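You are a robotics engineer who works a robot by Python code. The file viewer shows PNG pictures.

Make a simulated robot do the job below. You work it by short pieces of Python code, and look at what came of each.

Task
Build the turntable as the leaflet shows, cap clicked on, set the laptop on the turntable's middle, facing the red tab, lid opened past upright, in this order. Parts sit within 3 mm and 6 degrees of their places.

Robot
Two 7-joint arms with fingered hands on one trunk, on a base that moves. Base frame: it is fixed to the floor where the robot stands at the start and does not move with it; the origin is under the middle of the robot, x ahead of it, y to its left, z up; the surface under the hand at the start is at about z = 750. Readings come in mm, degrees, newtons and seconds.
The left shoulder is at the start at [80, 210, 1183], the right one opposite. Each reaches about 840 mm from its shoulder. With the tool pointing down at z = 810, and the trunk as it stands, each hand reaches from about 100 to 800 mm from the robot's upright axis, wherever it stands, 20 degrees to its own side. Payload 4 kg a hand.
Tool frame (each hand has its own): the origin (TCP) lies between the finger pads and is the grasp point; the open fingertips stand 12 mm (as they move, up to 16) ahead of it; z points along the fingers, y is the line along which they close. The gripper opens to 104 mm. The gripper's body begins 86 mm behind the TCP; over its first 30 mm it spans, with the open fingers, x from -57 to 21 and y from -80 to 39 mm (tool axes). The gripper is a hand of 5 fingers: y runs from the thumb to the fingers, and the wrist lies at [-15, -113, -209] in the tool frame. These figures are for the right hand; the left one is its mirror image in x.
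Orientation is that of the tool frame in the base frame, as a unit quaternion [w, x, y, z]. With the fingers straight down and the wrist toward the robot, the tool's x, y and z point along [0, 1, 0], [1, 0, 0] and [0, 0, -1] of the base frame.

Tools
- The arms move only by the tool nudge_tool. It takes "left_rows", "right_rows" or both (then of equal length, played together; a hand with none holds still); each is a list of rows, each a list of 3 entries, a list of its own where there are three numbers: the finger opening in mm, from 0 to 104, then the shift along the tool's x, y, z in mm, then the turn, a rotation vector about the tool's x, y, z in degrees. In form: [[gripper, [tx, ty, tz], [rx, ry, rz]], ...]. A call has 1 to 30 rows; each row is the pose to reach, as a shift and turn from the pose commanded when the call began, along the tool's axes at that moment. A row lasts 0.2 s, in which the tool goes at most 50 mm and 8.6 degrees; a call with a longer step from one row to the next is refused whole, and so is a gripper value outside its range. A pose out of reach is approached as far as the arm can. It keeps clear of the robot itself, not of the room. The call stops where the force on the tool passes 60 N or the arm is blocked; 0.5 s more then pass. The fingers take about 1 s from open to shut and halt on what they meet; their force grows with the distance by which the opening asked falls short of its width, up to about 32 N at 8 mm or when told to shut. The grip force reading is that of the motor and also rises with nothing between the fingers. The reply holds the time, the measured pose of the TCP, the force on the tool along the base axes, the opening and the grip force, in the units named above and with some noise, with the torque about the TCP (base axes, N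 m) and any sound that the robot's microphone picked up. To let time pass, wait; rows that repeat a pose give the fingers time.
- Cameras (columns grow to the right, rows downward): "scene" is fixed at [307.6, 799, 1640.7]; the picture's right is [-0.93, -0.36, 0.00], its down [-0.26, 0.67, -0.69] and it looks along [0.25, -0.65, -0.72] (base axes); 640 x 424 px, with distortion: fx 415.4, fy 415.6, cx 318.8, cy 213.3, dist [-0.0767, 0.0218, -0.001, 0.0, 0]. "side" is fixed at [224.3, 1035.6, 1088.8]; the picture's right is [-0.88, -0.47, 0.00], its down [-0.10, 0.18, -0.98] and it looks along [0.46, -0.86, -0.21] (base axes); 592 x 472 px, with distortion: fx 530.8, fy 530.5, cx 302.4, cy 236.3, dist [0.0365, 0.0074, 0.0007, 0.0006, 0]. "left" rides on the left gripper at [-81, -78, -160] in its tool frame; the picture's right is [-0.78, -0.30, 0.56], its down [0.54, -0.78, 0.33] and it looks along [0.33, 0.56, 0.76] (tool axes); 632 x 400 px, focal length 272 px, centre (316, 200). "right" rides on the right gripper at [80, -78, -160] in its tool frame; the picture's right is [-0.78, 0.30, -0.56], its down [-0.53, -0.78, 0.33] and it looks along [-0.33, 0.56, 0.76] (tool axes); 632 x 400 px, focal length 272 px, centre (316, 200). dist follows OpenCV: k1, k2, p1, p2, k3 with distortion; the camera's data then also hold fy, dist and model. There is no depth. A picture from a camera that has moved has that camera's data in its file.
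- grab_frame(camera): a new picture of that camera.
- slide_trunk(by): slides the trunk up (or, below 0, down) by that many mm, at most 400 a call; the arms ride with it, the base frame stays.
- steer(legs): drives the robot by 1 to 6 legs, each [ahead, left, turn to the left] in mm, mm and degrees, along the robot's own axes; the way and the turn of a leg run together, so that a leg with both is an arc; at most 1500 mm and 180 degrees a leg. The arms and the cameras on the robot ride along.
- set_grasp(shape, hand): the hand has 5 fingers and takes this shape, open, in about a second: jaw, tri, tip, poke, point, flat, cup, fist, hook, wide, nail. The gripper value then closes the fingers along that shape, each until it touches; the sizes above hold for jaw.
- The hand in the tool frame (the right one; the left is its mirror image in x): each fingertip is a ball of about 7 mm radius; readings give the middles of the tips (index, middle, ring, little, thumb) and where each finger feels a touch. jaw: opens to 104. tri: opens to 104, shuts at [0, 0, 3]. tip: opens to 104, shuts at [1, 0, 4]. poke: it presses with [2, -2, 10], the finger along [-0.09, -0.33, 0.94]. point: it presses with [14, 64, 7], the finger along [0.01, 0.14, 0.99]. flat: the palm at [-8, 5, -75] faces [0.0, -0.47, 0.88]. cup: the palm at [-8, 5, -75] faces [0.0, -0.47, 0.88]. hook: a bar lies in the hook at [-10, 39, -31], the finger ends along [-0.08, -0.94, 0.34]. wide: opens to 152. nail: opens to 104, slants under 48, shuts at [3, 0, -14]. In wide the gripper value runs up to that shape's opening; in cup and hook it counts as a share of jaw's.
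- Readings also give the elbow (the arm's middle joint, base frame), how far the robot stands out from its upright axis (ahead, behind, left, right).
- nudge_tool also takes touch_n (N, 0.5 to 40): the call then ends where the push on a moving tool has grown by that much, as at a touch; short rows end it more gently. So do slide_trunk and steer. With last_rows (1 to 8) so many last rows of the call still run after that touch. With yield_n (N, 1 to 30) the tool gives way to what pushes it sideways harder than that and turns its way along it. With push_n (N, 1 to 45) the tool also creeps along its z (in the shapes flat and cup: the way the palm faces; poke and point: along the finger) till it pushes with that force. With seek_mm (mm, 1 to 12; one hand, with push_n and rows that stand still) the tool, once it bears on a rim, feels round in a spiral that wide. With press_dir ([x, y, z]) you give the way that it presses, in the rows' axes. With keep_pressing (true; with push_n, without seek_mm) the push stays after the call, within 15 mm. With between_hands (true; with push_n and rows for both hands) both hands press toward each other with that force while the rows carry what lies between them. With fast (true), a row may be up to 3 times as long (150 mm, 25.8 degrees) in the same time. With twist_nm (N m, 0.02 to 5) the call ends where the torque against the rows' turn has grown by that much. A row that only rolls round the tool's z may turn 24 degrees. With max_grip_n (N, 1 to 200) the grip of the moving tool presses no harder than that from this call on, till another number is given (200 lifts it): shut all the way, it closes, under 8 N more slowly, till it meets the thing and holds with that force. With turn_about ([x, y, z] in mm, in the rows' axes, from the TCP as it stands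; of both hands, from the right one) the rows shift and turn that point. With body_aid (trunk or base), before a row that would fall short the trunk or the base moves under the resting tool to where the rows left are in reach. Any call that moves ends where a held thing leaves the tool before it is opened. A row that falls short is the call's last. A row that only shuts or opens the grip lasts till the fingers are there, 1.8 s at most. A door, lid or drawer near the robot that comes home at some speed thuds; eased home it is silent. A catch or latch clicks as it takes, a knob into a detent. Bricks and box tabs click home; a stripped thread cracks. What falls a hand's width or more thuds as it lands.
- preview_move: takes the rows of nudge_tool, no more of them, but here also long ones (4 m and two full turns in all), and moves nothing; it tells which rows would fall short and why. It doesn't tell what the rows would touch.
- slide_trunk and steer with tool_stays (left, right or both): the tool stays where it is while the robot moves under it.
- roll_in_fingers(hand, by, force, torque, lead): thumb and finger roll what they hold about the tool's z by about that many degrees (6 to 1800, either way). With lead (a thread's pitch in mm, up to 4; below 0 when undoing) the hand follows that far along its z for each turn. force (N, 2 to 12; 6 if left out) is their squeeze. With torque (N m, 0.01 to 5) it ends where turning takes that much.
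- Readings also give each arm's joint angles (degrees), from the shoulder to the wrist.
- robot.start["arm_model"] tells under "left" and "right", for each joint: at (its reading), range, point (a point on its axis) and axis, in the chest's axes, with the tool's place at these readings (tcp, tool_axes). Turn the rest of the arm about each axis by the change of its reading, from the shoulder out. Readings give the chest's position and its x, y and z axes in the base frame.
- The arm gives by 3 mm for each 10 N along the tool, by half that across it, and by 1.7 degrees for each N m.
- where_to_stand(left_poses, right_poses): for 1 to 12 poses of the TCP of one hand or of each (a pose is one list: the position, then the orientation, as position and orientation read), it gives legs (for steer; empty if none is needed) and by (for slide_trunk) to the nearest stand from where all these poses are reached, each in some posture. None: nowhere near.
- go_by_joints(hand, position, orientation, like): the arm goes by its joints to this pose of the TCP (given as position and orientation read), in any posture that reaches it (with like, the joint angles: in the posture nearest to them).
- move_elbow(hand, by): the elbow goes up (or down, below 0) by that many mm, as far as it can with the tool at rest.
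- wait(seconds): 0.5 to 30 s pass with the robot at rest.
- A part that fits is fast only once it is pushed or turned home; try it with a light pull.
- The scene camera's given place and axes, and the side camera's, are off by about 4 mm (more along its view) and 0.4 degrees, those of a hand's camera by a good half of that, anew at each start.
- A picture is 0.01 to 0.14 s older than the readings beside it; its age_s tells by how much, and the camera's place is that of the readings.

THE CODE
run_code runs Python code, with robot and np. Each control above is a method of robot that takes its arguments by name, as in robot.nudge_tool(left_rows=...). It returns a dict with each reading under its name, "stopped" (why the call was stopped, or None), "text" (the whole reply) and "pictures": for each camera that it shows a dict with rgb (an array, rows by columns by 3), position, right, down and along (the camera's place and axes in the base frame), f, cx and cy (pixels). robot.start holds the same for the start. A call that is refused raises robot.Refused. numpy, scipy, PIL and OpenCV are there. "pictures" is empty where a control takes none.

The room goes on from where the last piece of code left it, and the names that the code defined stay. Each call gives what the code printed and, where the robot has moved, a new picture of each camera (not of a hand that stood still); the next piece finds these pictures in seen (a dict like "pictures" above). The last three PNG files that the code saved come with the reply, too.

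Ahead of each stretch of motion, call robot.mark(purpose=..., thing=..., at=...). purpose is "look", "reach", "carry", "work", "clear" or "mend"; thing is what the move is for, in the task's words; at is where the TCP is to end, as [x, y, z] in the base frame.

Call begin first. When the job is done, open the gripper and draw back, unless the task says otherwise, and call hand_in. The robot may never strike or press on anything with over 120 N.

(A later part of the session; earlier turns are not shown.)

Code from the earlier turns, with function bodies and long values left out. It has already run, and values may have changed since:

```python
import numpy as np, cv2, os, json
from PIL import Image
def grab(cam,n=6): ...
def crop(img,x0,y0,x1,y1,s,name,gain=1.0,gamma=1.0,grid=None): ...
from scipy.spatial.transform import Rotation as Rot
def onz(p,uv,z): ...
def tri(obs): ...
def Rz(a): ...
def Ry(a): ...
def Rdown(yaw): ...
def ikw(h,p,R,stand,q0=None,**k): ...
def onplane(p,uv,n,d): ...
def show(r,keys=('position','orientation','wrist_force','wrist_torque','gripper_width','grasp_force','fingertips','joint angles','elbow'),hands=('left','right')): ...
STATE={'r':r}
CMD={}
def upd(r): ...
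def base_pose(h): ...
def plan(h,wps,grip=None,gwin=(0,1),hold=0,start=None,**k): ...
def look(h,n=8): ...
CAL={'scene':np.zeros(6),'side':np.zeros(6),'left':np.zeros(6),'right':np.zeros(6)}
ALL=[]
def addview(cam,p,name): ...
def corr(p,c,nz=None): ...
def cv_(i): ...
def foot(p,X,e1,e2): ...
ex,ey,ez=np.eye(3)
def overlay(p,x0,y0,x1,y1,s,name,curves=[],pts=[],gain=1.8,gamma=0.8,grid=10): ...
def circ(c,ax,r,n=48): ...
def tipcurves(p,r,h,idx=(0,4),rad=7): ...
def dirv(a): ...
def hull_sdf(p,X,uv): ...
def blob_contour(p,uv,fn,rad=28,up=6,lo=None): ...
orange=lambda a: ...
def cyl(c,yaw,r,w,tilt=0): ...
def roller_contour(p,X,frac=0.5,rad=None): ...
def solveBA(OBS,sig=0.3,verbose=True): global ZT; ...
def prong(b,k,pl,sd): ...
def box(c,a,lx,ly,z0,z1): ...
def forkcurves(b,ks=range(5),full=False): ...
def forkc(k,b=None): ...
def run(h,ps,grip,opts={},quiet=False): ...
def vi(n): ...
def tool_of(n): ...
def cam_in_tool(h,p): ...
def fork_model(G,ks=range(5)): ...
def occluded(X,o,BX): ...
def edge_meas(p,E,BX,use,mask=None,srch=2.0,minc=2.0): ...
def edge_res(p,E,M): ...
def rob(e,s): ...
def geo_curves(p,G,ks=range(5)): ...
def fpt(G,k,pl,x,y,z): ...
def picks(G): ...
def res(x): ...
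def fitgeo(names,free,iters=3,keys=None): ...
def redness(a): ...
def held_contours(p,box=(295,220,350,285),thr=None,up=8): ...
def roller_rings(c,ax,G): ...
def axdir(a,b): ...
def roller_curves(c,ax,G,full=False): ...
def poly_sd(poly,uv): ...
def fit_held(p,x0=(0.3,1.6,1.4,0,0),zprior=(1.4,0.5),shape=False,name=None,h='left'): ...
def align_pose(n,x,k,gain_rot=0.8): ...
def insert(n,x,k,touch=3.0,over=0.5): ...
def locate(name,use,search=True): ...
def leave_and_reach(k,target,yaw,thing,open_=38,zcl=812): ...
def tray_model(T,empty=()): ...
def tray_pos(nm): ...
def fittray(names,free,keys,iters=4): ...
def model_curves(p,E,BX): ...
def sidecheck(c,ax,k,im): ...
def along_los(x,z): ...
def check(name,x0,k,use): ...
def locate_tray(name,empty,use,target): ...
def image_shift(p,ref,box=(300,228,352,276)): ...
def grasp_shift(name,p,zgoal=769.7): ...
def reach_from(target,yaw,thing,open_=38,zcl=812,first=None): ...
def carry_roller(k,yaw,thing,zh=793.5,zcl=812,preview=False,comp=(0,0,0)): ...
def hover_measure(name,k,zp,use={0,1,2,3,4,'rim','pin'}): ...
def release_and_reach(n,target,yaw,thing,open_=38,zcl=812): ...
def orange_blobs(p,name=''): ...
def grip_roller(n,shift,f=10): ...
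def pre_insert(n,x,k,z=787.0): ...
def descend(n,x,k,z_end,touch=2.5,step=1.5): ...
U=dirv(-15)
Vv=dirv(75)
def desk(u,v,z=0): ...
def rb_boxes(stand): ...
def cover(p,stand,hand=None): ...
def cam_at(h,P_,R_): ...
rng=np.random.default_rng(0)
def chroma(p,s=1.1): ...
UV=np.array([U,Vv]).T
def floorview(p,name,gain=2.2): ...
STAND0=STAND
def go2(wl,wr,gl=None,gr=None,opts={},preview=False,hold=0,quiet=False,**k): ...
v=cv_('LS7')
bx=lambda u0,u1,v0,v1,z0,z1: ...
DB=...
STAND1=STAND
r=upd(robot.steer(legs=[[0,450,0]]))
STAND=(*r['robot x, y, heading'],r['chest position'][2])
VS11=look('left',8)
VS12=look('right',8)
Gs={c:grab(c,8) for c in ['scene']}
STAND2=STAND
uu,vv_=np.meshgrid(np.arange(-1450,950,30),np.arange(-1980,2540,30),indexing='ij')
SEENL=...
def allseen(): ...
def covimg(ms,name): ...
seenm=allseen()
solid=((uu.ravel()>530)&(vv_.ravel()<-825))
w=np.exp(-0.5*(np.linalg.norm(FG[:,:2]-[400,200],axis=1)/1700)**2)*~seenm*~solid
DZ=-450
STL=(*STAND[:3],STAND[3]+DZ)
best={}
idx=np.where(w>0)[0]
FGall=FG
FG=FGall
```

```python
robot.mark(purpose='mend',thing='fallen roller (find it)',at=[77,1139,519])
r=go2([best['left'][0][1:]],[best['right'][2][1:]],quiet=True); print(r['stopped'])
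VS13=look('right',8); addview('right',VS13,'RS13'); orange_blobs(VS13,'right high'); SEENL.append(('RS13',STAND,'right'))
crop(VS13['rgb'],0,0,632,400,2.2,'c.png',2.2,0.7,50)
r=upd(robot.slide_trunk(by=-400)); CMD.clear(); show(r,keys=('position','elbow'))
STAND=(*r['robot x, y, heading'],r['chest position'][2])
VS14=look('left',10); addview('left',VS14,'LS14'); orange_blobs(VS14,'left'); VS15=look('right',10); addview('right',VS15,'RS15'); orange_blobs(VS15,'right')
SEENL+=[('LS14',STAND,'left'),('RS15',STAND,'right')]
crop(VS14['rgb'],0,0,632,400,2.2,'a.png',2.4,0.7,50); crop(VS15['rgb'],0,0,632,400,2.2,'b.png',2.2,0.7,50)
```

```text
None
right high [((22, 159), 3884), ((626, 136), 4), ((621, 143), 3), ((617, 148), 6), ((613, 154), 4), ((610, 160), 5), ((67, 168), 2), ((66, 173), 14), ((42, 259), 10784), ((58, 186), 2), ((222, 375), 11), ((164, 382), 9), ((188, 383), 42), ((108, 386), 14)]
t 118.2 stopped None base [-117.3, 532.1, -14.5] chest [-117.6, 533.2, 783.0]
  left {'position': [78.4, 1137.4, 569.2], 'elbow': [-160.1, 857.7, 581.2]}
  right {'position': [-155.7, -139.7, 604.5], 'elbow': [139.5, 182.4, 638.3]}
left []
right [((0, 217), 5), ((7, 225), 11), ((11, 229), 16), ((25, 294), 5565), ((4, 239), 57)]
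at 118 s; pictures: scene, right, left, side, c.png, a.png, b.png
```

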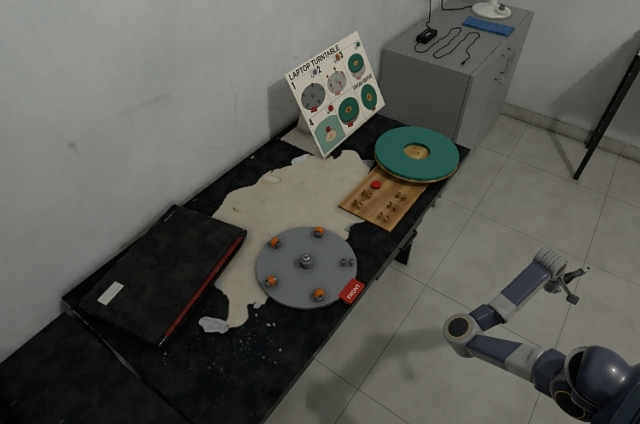

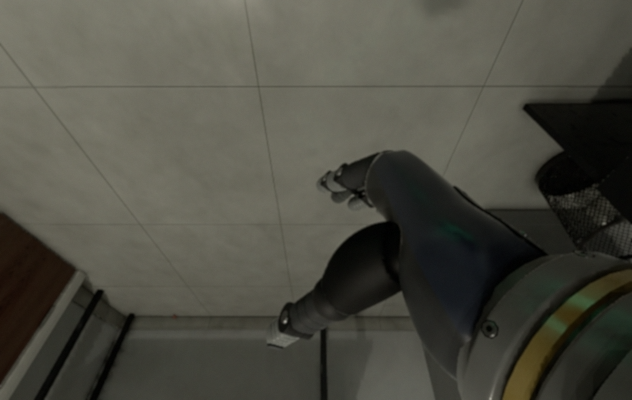

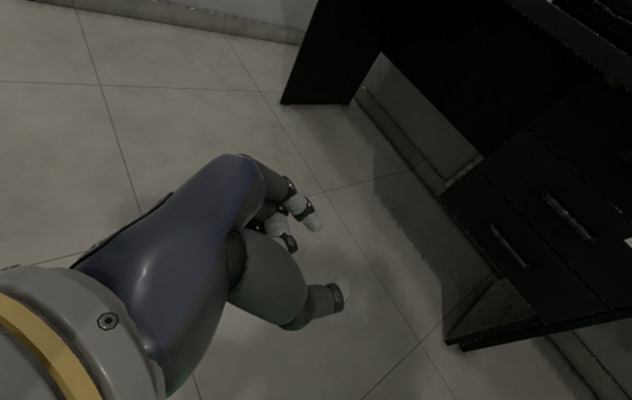

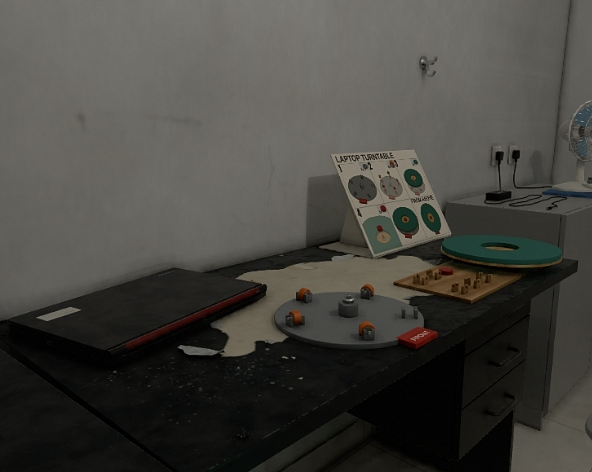

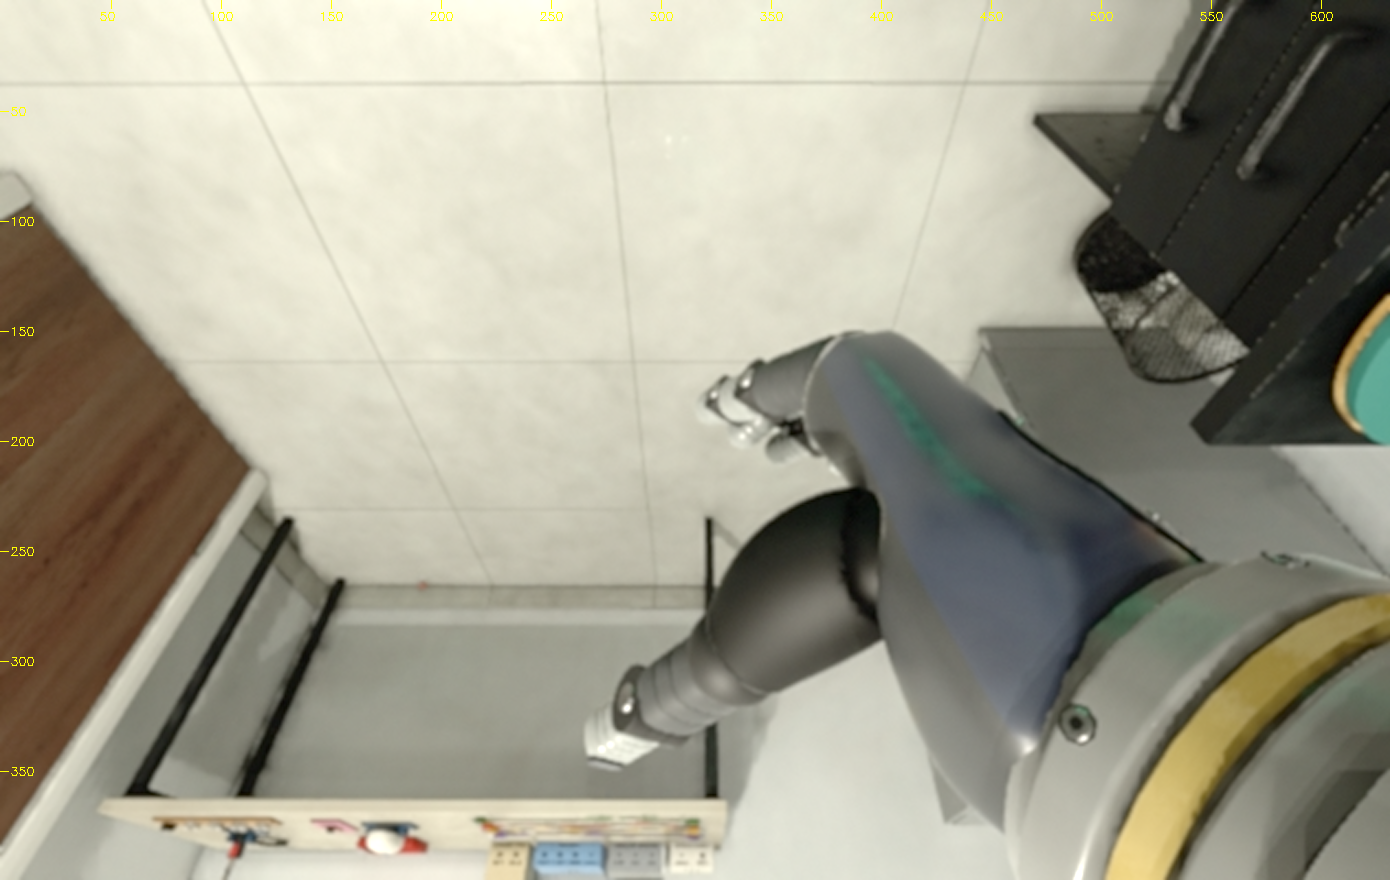

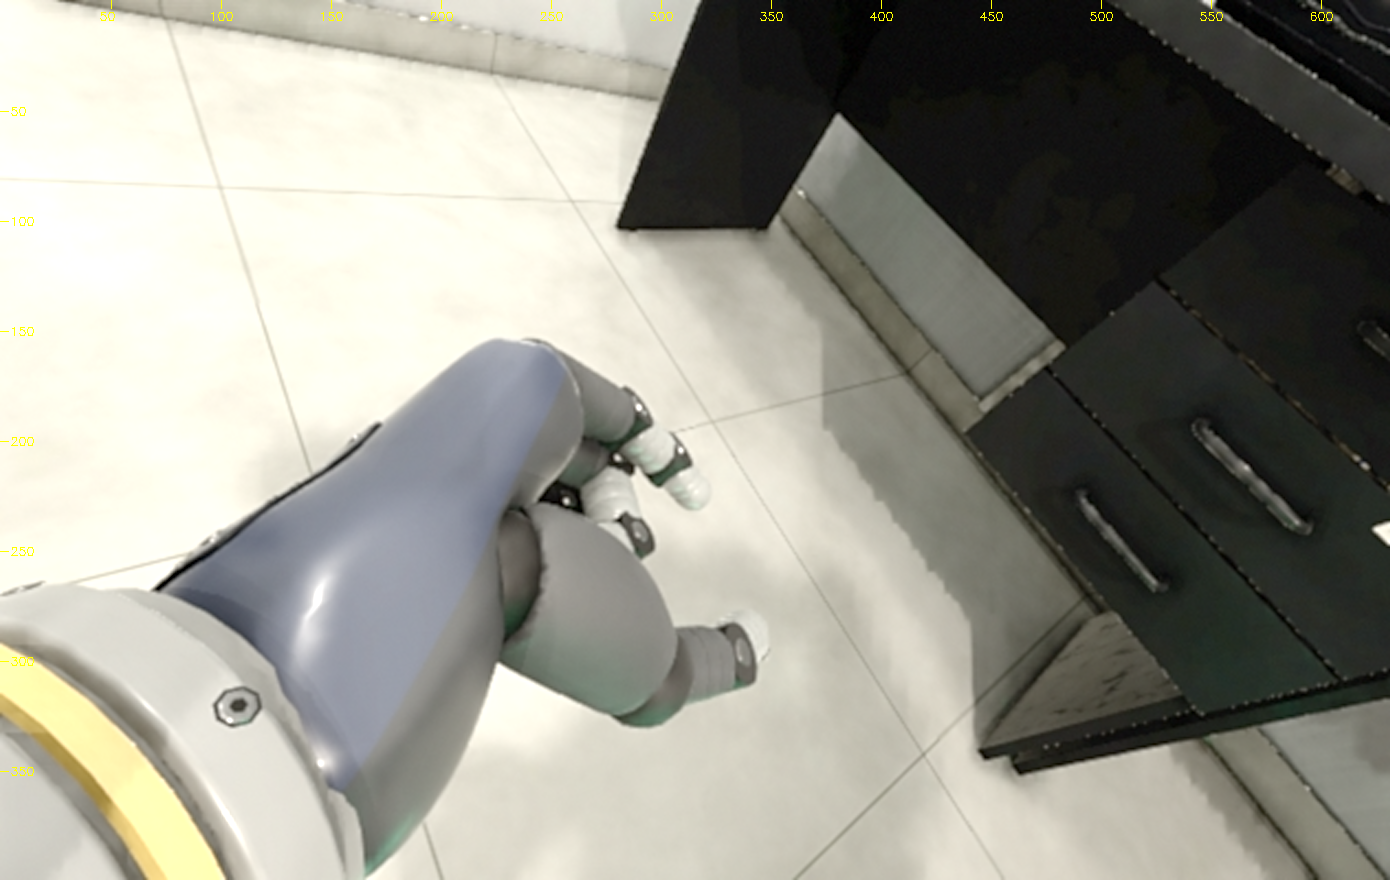

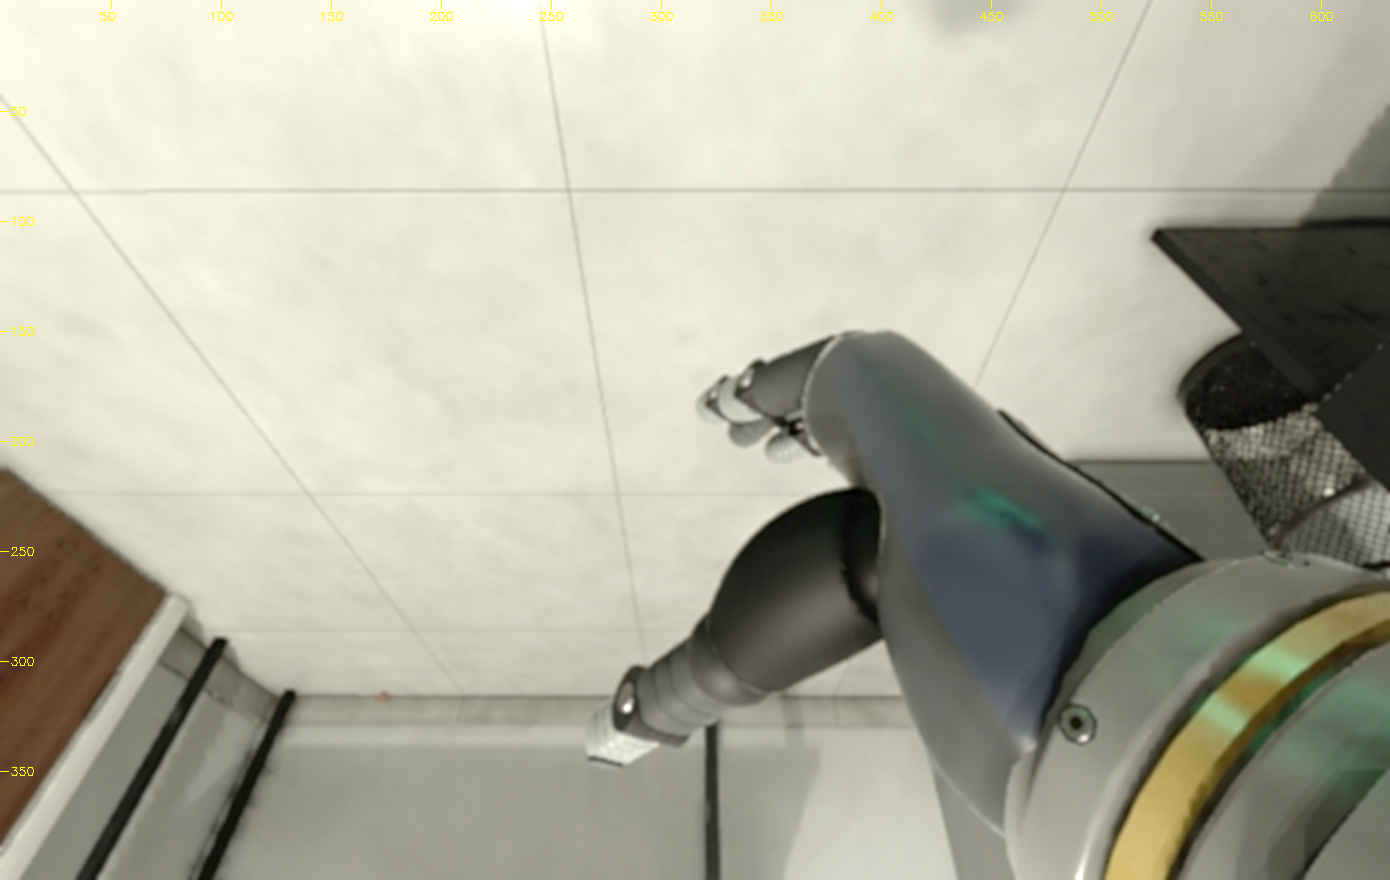

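```python
p=grab('right',24); ALL[vi('RS15')]['p']['rgb']=p['rgb']
crop(p['rgb'],150,298,200,332,14,'a.png',2.2,0.8,5)
crop(VS13['rgb'],165,250,215,284,14,'b.png',2.2,0.8,5)
A_,B_=cv_('RS13'),cv_('RS15'); M3=np.array([U,Vv,ez]).T
X,e=tri([(A_,(191.3,265.7)),(B_,(174,316.2))]); print(X,X@M3,e)
print(onz(A_,[(191.3,265.7)],12)@M3,onz(B_,[(174,316.2)],12)@M3)
print('wall foot',onz(A_,[(170,265.3),(250,265.3),(310,265.5)],0)@M3,onz(B_,[(150,315.5),(250,315.5)],0)@M3)
print('legs',onz(A_,[(131,235),(155,263),(322,235)],0)@M3,onz(B_,[(100,290),(132,314)],0)@M3)
print('table top front',onplane(A_,[(47,363),(328,363),(200,363),(47,369),(328,369)],Vv,-1560)@M3)
crop(VS13['rgb'],30,220,380,400,4,'c.png',2.0,0.8,20)
```

```text
[-1615.66 -1632.15     1.83] [-1138.18 -1994.7      1.83] [array([-0., -0.]), array([0., 0.])]
[[-1128.61 -1976.59    12.  ]] [[-1123.62 -1966.3     12.  ]]
wall foot [[-1311.43 -1991.09     0.  ]
 [ -658.61 -1992.84     0.  ]
 [ -169.81 -1997.38     0.  ]] [[-1307.98 -1986.77     0.  ]
 [ -591.87 -1984.12     0.  ]]
legs [[-1416.13 -1568.06     0.  ]
 [-1417.71 -1953.95     0.  ]
 [  -76.64 -1572.38     0.  ]] [[-1421.86 -1571.61     0.  ]
 [-1422.93 -1958.53     0.  ]]
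table top front [[-1468.53 -1560.     788.17]
 [  -57.44 -1560.     787.66]
 [ -698.53 -1560.     787.89]
 [-1450.89 -1560.     814.22]
 [  -58.18 -1560.     813.59]]
at 118 s; pictures: a.png, b.png, c.png
```

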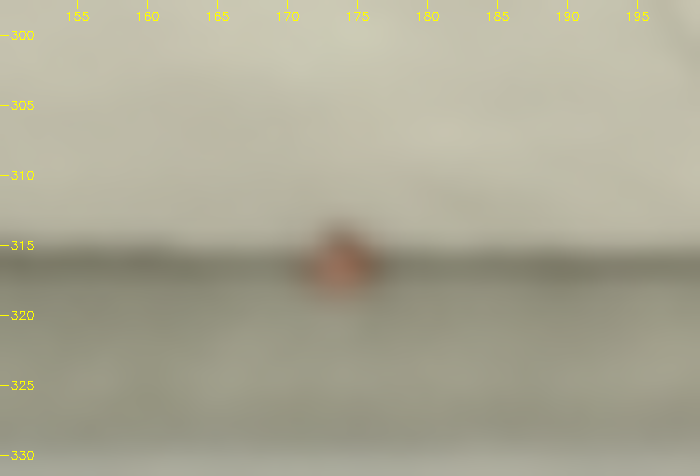

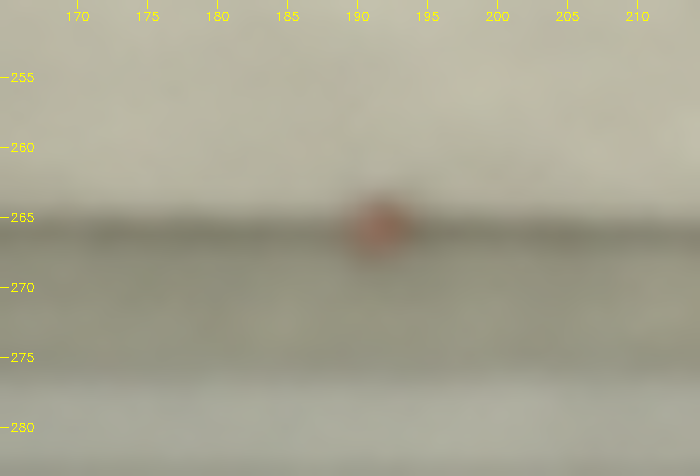

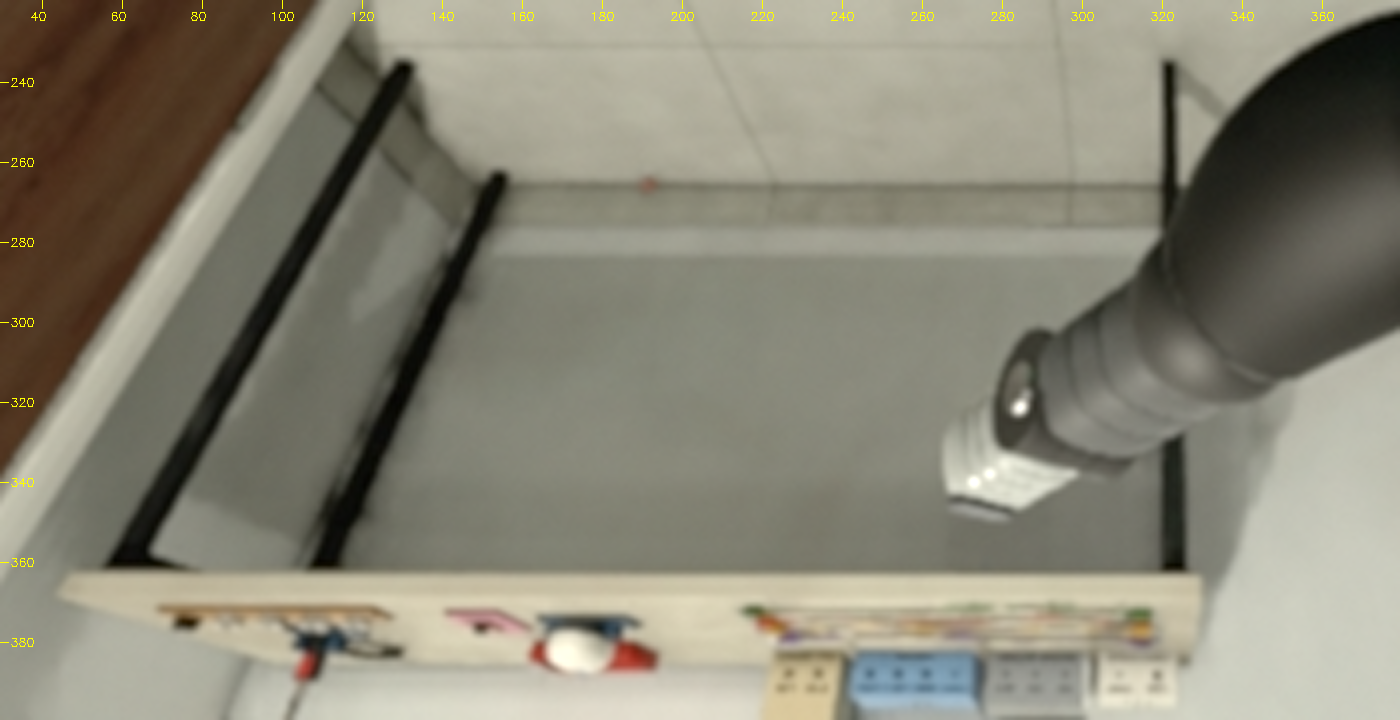

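```python
RX=desk(-1128,-1975,12)
def rob_pose(p,R,stand=None):
    s=stand or STAND; return np.array([s[0],s[1],s[3]])+Rz(s[2])@np.array(p,float),Rz(s[2])@R
TLp=([440,170,-320],Ry(-25)@Rdown(-35)); TRp=([380,-160,-300],Ry(-20)@Rdown(20))
for h,T in(('left',TLp),('right',TRp)):
    P_,R_=rob_pose(*T); q,e,mg,pts=ikw(h,P_,R_,STAND,STATE['r'][h+'_joint angles']); print(h,P_.round(),q.round(),round(e,1),(Rz(-STAND[2])@(pts[3]-[STAND[0],STAND[1],0])).round())
go2([rob_pose(*TLp)],[rob_pose(*TRp)],preview=True)
for ua,va,hd in [(-980,-1340,-145),(-1000,-1360,-135),(-1050,-1380,-125)]:
    o=desk(ua,va); s=(o[0],o[1],hd,626)
    for th in (20,35,45):
        R_=Rot.from_rotvec(-U*th,degrees=True).as_matrix()@Rdown(165)
        q,e,mg,pts=ikw('left',RX,R_,s,[0,20,0,60,30,-60,-60]); print(ua,va,hd,th,(R_[:,2]@M3).round(2),q.round(),round(e,1),'sh',(pts[1]@M3).round(),'el',(pts[3]@M3).round())
```

```text
left [351. 587. 463.] [-77.  42. 118. 121.  20. -82. -94.] 0.0 [108.   3. 568.]
right [211. 282. 483.] [ -80.   66.  131.  135.   13.  -78. -100.] 0.0 [109.  68. 672.]
19 every row is in reach
left fingertips at the last pose, as now bent (base frame): [[368.0, 566.0, 470.0], [335.0, 601.0, 508.0], [342.0, 615.0, 517.0], [346.0, 623.0, 526.0], [336.0, 606.0, 451.0]]
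right fingertips at the last pose, as now bent (base frame): [[263.0, 295.0, 498.0], [266.0, 278.0, 499.0], [266.0, 262.0, 505.0], [259.0, 248.0, 524.0], [154.0, 276.0, 462.0]]
-980 -1340 -145 20 [ 0.   -0.34 -0.94] [  23.   34.  -16.   22.   63.  -34. -112.] 0.0 sh [ -868. -1534.   626.] el [ -907. -1683.   368.]
-980 -1340 -145 35 [-0.   -0.57 -0.82] [  29.   26.  -31.   32.   81.  -19. -128.] 0.0 sh [ -868. -1534.   626.] el [ -880. -1648.   348.]
-980 -1340 -145 45 [-0.   -0.71 -0.71] [   8.   21.   13.   31.   87.  -20. -166.] 0.0 sh [ -868. -1534.   626.] el [ -919. -1608.   339.]
-1000 -1360 -135 20 [ 0.   -0.34 -0.94] [  11.   36.  -14.   18.   64.  -32. -114.] 0.0 sh [ -856. -1532.   626.] el [ -906. -1687.   374.]
-1000 -1360 -135 35 [-0.   -0.57 -0.82] [  15.   27.  -27.   29.   81.  -18. -129.] 0.0 sh [ -856. -1532.   626.] el [ -879. -1651.   351.]
-1000 -1360 -135 45 [-0.   -0.71 -0.71] [  -5.   23.   18.   29.   87.  -19. -169.] 0.0 sh [ -856. -1532.   626.] el [ -918. -1611.   343.]
-1050 -1380 -125 20 [ 0.   -0.34 -0.94] [   4.   36.  -16.   18.   66.  -34. -116.] 0.0 sh [ -879. -1524.   626.] el [ -917. -1682.   373.]
-1050 -1380 -125 35 [-0.   -0.57 -0.82] [   9.   26.  -27.   30.   81.  -21. -132.] 0.0 sh [ -879. -1524.   626.] el [ -893. -1642.   350.]
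-1050 -1380 -125 45 [-0.   -0.71 -0.71] [  -9.   22.   13.   30.   87.  -21. -167.] 0.0 sh [ -879. -1524.   626.] el [ -928. -1605.   341.]
at 118 s; pictures: scene, side
```

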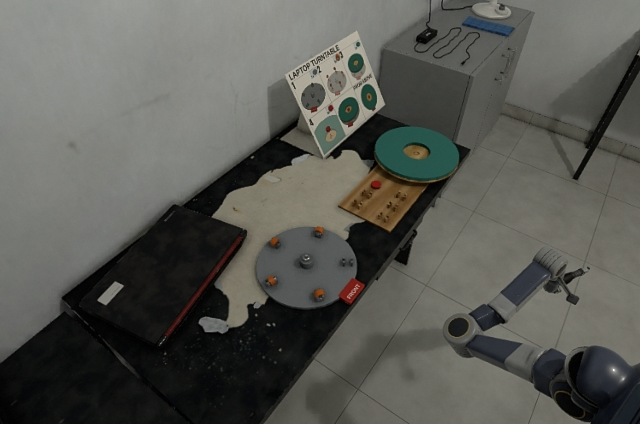

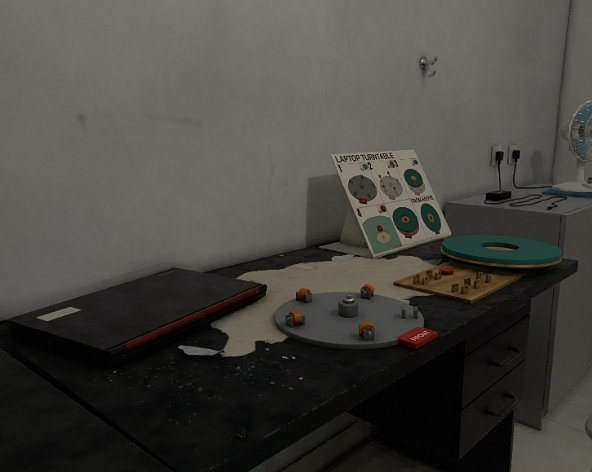

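```python
import inspect, time
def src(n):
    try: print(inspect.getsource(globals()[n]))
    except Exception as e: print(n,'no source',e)
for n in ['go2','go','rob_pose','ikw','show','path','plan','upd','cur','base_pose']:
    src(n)
print(STATE['r']['text'])
```

```text
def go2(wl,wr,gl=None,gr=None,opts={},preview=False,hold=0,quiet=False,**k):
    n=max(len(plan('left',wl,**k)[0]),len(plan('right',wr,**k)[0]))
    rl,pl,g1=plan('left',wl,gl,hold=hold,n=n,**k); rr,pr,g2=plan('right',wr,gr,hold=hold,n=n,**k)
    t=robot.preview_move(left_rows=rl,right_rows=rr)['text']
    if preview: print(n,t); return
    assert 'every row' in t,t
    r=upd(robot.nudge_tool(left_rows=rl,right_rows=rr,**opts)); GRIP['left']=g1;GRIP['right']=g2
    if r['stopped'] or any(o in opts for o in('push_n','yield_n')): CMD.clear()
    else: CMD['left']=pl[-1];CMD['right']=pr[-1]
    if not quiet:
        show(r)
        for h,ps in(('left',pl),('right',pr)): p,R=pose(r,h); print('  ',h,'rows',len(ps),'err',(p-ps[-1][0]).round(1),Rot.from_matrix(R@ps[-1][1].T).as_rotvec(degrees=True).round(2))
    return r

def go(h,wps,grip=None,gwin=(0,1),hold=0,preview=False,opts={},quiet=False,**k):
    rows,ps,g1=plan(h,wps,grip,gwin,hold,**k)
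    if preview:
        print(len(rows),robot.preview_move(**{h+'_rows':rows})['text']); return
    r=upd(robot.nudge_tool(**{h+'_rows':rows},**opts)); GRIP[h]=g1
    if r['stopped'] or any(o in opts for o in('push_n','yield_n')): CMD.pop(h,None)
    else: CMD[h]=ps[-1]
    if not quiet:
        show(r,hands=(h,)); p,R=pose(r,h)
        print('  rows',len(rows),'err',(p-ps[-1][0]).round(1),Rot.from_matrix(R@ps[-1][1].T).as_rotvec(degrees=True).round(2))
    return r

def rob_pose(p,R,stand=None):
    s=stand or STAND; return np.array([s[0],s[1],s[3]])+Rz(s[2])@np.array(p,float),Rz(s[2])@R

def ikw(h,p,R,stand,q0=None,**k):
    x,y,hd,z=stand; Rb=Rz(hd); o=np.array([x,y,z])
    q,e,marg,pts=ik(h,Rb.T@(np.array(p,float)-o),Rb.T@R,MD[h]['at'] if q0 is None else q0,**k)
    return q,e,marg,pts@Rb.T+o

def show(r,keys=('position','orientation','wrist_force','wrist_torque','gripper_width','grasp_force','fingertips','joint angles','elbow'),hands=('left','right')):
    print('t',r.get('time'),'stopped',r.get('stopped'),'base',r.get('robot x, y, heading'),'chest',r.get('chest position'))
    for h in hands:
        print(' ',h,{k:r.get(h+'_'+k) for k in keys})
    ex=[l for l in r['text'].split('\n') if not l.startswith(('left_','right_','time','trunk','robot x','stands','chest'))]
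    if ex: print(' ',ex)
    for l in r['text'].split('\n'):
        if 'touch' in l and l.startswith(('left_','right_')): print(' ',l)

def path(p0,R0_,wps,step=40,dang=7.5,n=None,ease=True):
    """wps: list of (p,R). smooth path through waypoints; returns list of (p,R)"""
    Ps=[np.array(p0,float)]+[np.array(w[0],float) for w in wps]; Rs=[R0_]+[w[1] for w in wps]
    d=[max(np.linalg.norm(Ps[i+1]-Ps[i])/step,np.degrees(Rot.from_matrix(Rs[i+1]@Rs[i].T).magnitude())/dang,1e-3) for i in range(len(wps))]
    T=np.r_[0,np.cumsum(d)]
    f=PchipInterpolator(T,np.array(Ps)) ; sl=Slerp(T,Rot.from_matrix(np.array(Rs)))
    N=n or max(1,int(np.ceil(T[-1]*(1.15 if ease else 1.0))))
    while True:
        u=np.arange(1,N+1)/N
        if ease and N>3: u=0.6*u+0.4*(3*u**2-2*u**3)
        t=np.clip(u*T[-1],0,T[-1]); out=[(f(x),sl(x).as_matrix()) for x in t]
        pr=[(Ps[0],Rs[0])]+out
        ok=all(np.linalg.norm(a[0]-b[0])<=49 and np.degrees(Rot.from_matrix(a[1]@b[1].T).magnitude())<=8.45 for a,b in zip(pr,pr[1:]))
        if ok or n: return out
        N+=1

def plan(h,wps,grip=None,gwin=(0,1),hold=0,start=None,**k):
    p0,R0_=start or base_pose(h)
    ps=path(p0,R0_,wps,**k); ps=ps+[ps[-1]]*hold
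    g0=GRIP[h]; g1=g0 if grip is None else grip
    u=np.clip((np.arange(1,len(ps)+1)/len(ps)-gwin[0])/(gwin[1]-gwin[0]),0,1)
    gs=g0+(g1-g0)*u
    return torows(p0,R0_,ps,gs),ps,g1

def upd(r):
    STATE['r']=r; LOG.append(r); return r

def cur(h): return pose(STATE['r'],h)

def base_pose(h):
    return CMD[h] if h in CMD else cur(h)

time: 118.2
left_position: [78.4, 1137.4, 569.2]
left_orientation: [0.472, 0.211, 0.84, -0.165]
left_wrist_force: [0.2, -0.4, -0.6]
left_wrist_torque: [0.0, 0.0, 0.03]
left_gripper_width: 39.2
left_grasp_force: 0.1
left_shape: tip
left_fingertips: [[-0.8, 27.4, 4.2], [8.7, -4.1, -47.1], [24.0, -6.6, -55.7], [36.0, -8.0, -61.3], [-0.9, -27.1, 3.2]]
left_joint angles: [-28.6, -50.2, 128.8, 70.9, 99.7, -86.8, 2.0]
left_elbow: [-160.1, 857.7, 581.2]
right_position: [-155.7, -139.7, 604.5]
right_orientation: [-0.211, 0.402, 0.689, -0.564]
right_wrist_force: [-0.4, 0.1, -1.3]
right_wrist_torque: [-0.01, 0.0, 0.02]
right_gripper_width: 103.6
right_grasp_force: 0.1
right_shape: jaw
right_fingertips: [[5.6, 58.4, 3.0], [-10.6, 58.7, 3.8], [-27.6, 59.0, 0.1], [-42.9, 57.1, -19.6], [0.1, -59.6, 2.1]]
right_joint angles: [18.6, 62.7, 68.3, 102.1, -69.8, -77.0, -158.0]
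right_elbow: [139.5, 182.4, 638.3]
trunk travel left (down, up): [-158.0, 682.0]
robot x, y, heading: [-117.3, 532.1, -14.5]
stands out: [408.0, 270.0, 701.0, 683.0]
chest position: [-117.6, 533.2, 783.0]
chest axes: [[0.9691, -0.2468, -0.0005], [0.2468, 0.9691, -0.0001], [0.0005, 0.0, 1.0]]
at 118 s; pictures: none, as the robot has not moved
```

```python
def leg_for(s0,s1):
    dth=s1[2]-s0[2]; d=Rz(-s0[2])[:2,:2]@(np.array(s1[:2])-np.array(s0[:2])); t=np.radians(dth)
    A=np.eye(2) if abs(t)<1e-6 else np.array([[np.sin(t),-(1-np.cos(t))],[1-np.cos(t),np.sin(t)]])/t
    al=np.linalg.solve(A,d); return [float(al[0]),float(al[1]),float(dth)]
def leg_path(s0,leg,n=10):
    out=[]
    for s in np.linspace(0,1,n+1)[1:]:
        t=np.radians(leg[2])*s
        A=np.eye(2) if abs(t)<1e-6 else np.array([[np.sin(t),-(1-np.cos(t))],[1-np.cos(t),np.sin(t)]])/t
        p=np.array(s0[:2])+Rz(s0[2])[:2,:2]@A@(np.array(leg[:2])*s); out.append((p[0],p[1],s0[2]+leg[2]*s))
    return out
def uv(p): return np.array([np.dot(p[:2],U[:2]),np.dot(p[:2],Vv[:2])])
def stand_uv(u,v,hd): p=desk(u,v); return (p[0],p[1],hd)
def sync(r):
    global STAND
    upd(r); CMD.clear(); b=r['robot x, y, heading']; STAND=(b[0],b[1],b[2],r['chest position'][2]); print('STAND',STAND,'uv',uv(np.array(b)).round(0),'stopped',r['stopped'])
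    return r
s0=STAND[:3]; s1=stand_uv(-560,-330,-105); s2=stand_uv(-960,-980,-112)
L1=leg_for(s0,s1); L2=leg_for(s1,s2); print(L1,L2)
for s in leg_path(s0,L1,6)+leg_path(s1,L2,4): print(uv(np.array(s)).round(0),round(s[2]+15,1))
go2([rob_pose(*TLp)],[rob_pose(*TRp)],preview=True)
```

```text
[392.954584910012, -884.4572759722265, -90.5] [673.6259029221197, -359.7960939135589, -7.0]
[-204.  330.] -14.6
[-199.  169.] -29.7
[-236.   12.] -44.8
[-312. -129.] -59.8
[-423. -246.] -74.9
[-560. -330.] -90.0
[-653. -497.] -91.8
[-750. -661.] -93.5
[-853. -822.] -95.2
[-960. -980.] -97.0
19 every row is in reach
left fingertips at the last pose, as now bent (base frame): [[368.0, 566.0, 470.0], [335.0, 601.0, 508.0], [342.0, 615.0, 517.0], [346.0, 623.0, 526.0], [336.0, 606.0, 451.0]]
right fingertips at the last pose, as now bent (base frame): [[263.0, 295.0, 498.0], [266.0, 278.0, 499.0], [266.0, 262.0, 505.0], [259.0, 248.0, 524.0], [154.0, 276.0, 462.0]]
at 118 s; pictures: scene, side
```

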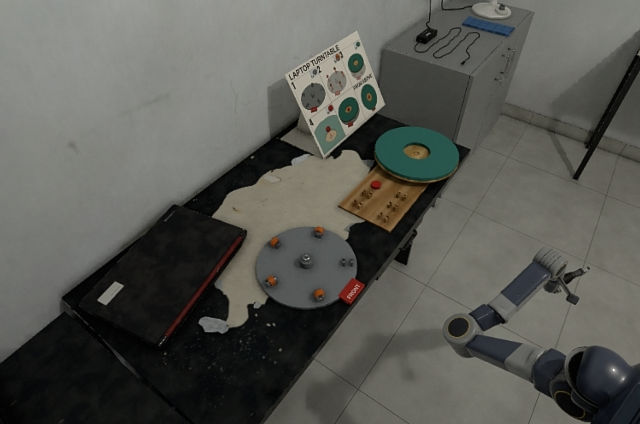

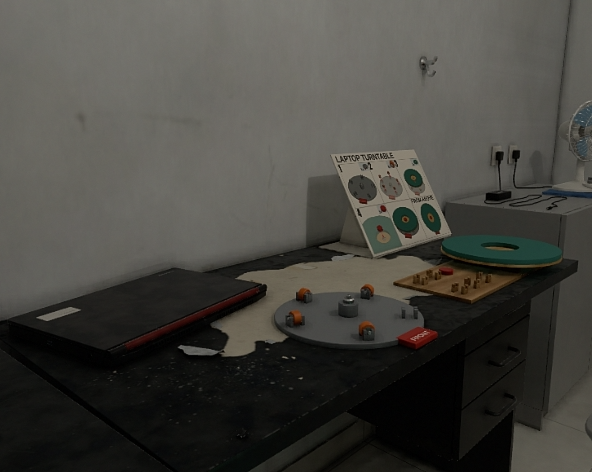

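```python
s1=stand_uv(-620,-250,-105); s2=stand_uv(-960,-980,-112)
end=rob_pose(*TLp,stand=(*s2,783))[0]
robot.mark(purpose='mend',thing='fallen roller',at=[float(x) for x in end])
r=go2([rob_pose(*TLp)],[rob_pose(*TRp)])
print(r['stands out'])
if not r['stopped']:
    L1=leg_for(STAND[:3],s1); L2=leg_for(s1,s2)
    r=sync(robot.steer(legs=[L1,L2])); show(r)
```

```text
t 122.5 stopped None base [-117.4, 532.1, -14.5] chest [-116.3, 534.1, 780.2]
  left {'position': [349.5, 587.1, 462.9], 'orientation': [0.123, 0.916, 0.338, 0.177], 'wrist_force': [0.3, 0.1, 0.0], 'wrist_torque': [-0.02, 0.0, 0.02], 'gripper_width': 39.2, 'grasp_force': 0.2, 'fingertips': [[-0.8, 27.4, 4.2], [8.7, -4.1, -47.1], [24.0, -6.6, -55.7], [36.0, -8.0, -61.3], [-0.9, -27.1, 3.2]], 'joint angles': [1.5, -10.7, 8.2, 121.8, 33.9, -61.0, -51.9], 'elbow': [-64.3, 733.9, 489.9]}
  right {'position': [209.6, 283.4, 483.1], 'orientation': [0.154, 0.661, 0.73, 0.081], 'wrist_force': [-0.3, 0.2, -0.3], 'wrist_torque': [0.0, -0.01, 0.02], 'gripper_width': 103.6, 'grasp_force': 0.1, 'fingertips': [[5.6, 58.4, 3.0], [-10.6, 58.7, 3.8], [-27.6, 59.0, 0.1], [-42.9, 57.1, -19.6], [0.1, -59.6, 2.1]], 'joint angles': [-55.9, 89.4, 140.4, 135.7, 4.4, -84.6, -133.5], 'elbow': [124.5, 519.0, 793.2]}
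  ["left joints allow a turn about the tool's z of: [270.0, -120.0]", "right joints allow a turn about the tool's z of: [20.0, -70.0]"]
   left rows 19 err [-1.7  0.6 -0.1] [0.01 0.1  0.  ]
   right rows 19 err [-0.9  1.3  0.1] [-0.04 -0.03  0.17]
[472.0, 270.0, 303.0, 299.0]
STAND (-1182.1, -698.7, -112.3, 781.5) uv [-961. -981.] stopped None
t 131.1 stopped None base [-1182.1, -698.7, -112.3] chest [-1183.7, -702.6, 781.5]
  left {'position': [-1195.9, -1170.3, 462.0], 'orientation': [0.215, 0.856, -0.47, 0.021], 'wrist_force': [-0.5, 0.3, 0.0], 'wrist_torque': [-0.02, -0.01, -0.01], 'gripper_width': 39.2, 'grasp_force': 0.1, 'fingertips': [[-0.8, 27.4, 4.2], [8.7, -4.1, -47.1], [24.0, -6.6, -55.7], [36.0, -8.0, -61.3], [-0.9, -27.1, 3.2]], 'joint angles': [1.5, -10.8, 8.2, 122.0, 34.0, -60.9, -51.9], 'elbow': [-996.6, -782.4, 491.1]}
  right {'position': [-1478.0, -989.4, 483.2], 'orientation': [0.161, 0.985, -0.021, -0.063], 'wrist_force': [-0.4, -1.3, -0.3], 'wrist_torque': [0.03, 0.0, 0.0], 'gripper_width': 103.6, 'grasp_force': 0.2, 'fingertips': [[5.6, 58.4, 3.0], [-10.6, 58.7, 3.8], [-27.6, 59.0, 0.1], [-42.9, 57.1, -19.6], [0.1, -59.6, 2.1]], 'joint angles': [-55.9, 89.5, 140.3, 135.9, 4.2, -84.8, -133.4], 'elbow': [-1231.8, -938.5, 794.9]}
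  ['cut short: leg 1']
at 131 s; pictures: scene, right, left, side
```

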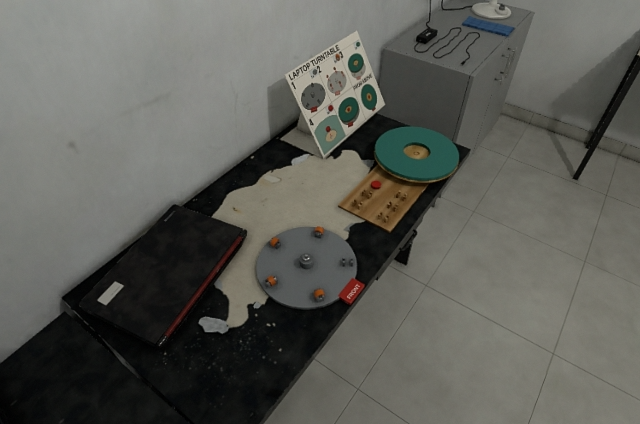

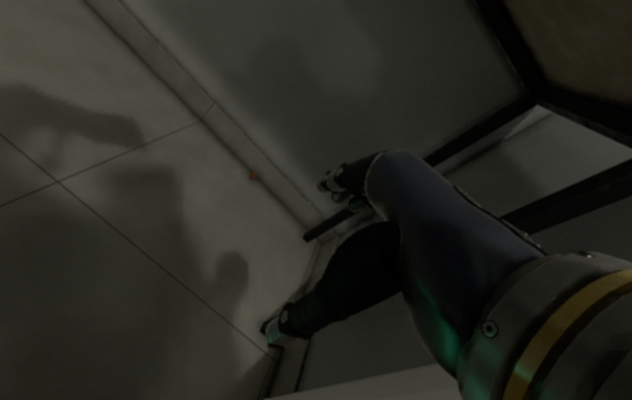

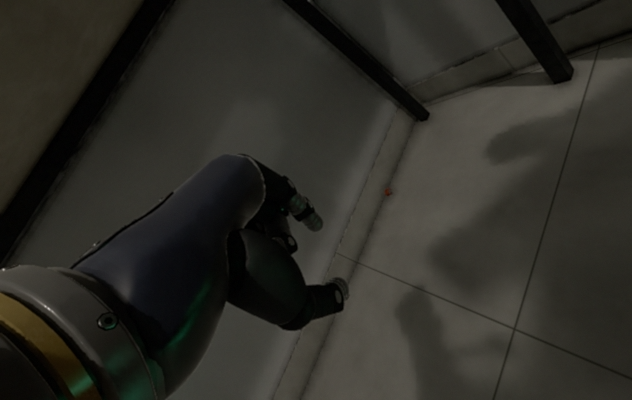

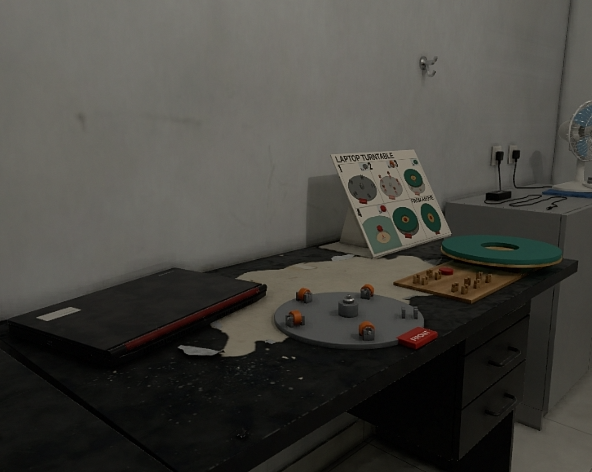

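```python
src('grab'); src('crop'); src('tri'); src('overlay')
pl=grab('left',16); pr=grab('right',16)
crop(pl['rgb'],360,165,420,220,14,'a.png',gain=3,gamma=0.8,grid=10)
crop(pr['rgb'],222,150,282,205,14,'b.png',gain=3,gamma=0.8,grid=10)
```

```text
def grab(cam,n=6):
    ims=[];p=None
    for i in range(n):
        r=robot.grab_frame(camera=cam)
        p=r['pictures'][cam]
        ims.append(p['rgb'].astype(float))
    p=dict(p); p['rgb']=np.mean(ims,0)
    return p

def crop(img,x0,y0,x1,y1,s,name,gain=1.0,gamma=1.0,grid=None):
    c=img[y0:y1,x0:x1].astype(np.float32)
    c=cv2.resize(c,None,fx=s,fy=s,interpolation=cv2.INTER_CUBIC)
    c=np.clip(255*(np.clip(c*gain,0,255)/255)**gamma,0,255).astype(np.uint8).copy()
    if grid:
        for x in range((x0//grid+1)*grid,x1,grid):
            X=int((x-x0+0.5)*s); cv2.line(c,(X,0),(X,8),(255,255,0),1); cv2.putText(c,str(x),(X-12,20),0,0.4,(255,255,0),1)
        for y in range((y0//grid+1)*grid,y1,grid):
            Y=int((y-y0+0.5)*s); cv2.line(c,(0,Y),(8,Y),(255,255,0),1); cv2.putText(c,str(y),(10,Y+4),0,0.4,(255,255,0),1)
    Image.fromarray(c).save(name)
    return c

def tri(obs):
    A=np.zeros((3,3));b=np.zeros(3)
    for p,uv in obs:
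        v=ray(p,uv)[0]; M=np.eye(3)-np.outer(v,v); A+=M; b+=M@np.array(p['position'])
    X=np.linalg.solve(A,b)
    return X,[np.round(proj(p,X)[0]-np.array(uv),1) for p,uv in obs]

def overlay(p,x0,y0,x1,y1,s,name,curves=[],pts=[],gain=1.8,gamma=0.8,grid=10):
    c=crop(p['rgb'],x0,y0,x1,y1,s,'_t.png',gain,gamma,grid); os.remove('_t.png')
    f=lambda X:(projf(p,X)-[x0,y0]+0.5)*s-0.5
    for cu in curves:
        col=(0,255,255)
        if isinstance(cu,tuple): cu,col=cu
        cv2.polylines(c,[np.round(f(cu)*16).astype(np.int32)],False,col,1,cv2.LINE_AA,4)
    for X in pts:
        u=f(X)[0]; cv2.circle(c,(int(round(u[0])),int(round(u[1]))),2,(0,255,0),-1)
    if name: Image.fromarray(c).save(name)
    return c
at 131 s; pictures: a.png, b.png
```

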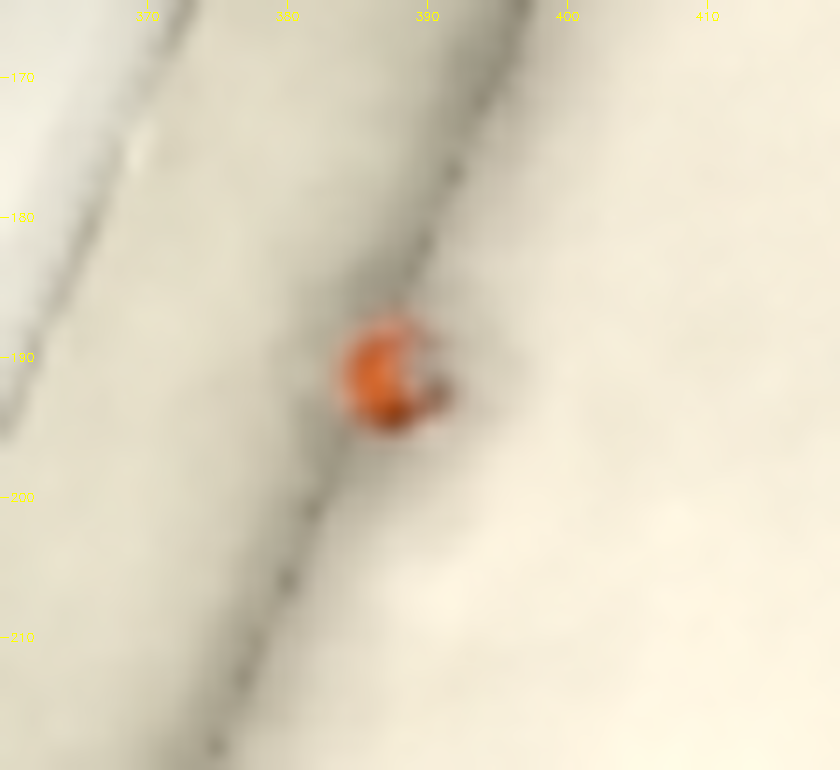

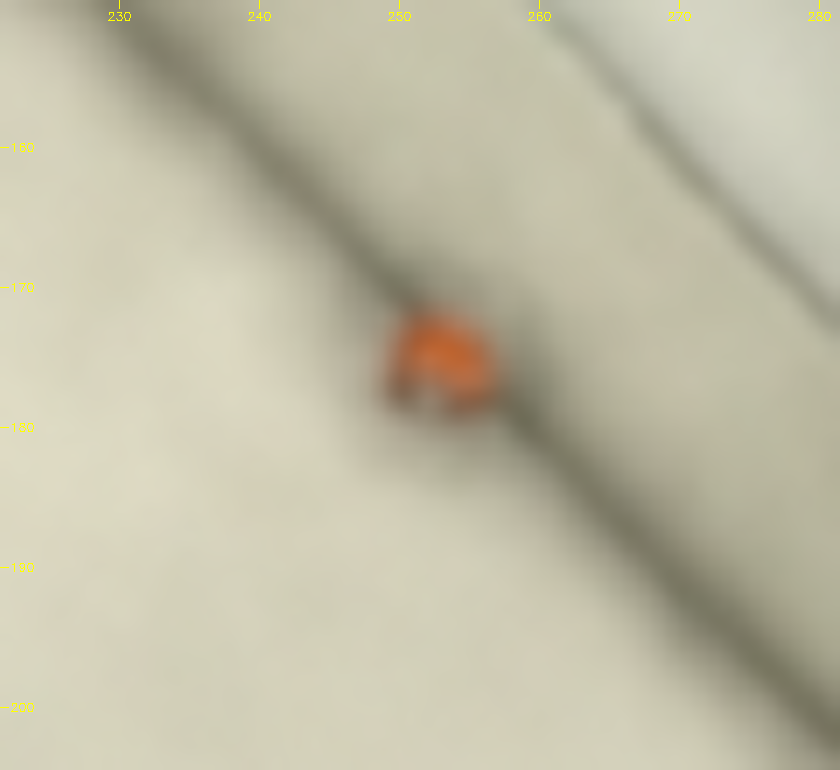

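```python
print(CAL.keys(), CAL['left'], CAL['right'])
cl=corr(pl,CAL['left']); cr=corr(pr,CAL['right'])
X,res=tri([(cl,(387.6,191.4)),(cr,(252.9,175.7))]); print(X.round(1),uv(X).round(1),res)
for c,q in ((cl,(387.6,191.4)),(cr,(252.9,175.7))):
    Y=onz(c,q,11.75); print(Y, uv(np.ravel(Y)))
# skirting foot
for c,qs in ((cl,[(392,176.8),(381.7,201),(374.8,217.8)]),(cr,[(232,152),(245,165),(270,189.5),(280,199.5)])):
    for q in qs: print(uv(np.ravel(onz(c,q,0))).round(1))
crop(pl['rgb'],0,0,632,400,2,'a.png',gain=2.2,gamma=0.7,grid=50)
crop(pr['rgb'],0,0,632,400,2,'b.png',gain=2.2,gamma=0.7,grid=50)
```

```text
dict_keys(['scene', 'side', 'left', 'right']) [ 0.22 -1.5  -0.1  -0.03 -0.24  0.01] [ 0.3   2.79 -3.23 -0.04  0.04 -0.15]
[-1593.3 -1611.     16.4] [-1122.1 -1968.4] [array([0.2, 0.1]), array([ 0.2, -0.1])]
[[-1597.76 -1617.25    11.75]] [-1124.74 -1975.68]
[[-1594.66 -1615.68    11.75]] [-1122.16 -1973.35]
[-1187.  -1999.1]
[-1093.8 -2000.3]
[-1030.9 -1999.8]
[-1014.7 -1998.4]
[-1076.8 -1999.7]
[-1200.9 -2004.5]
[-1253.3 -2005.7]
at 131 s; pictures: a.png, b.png
```

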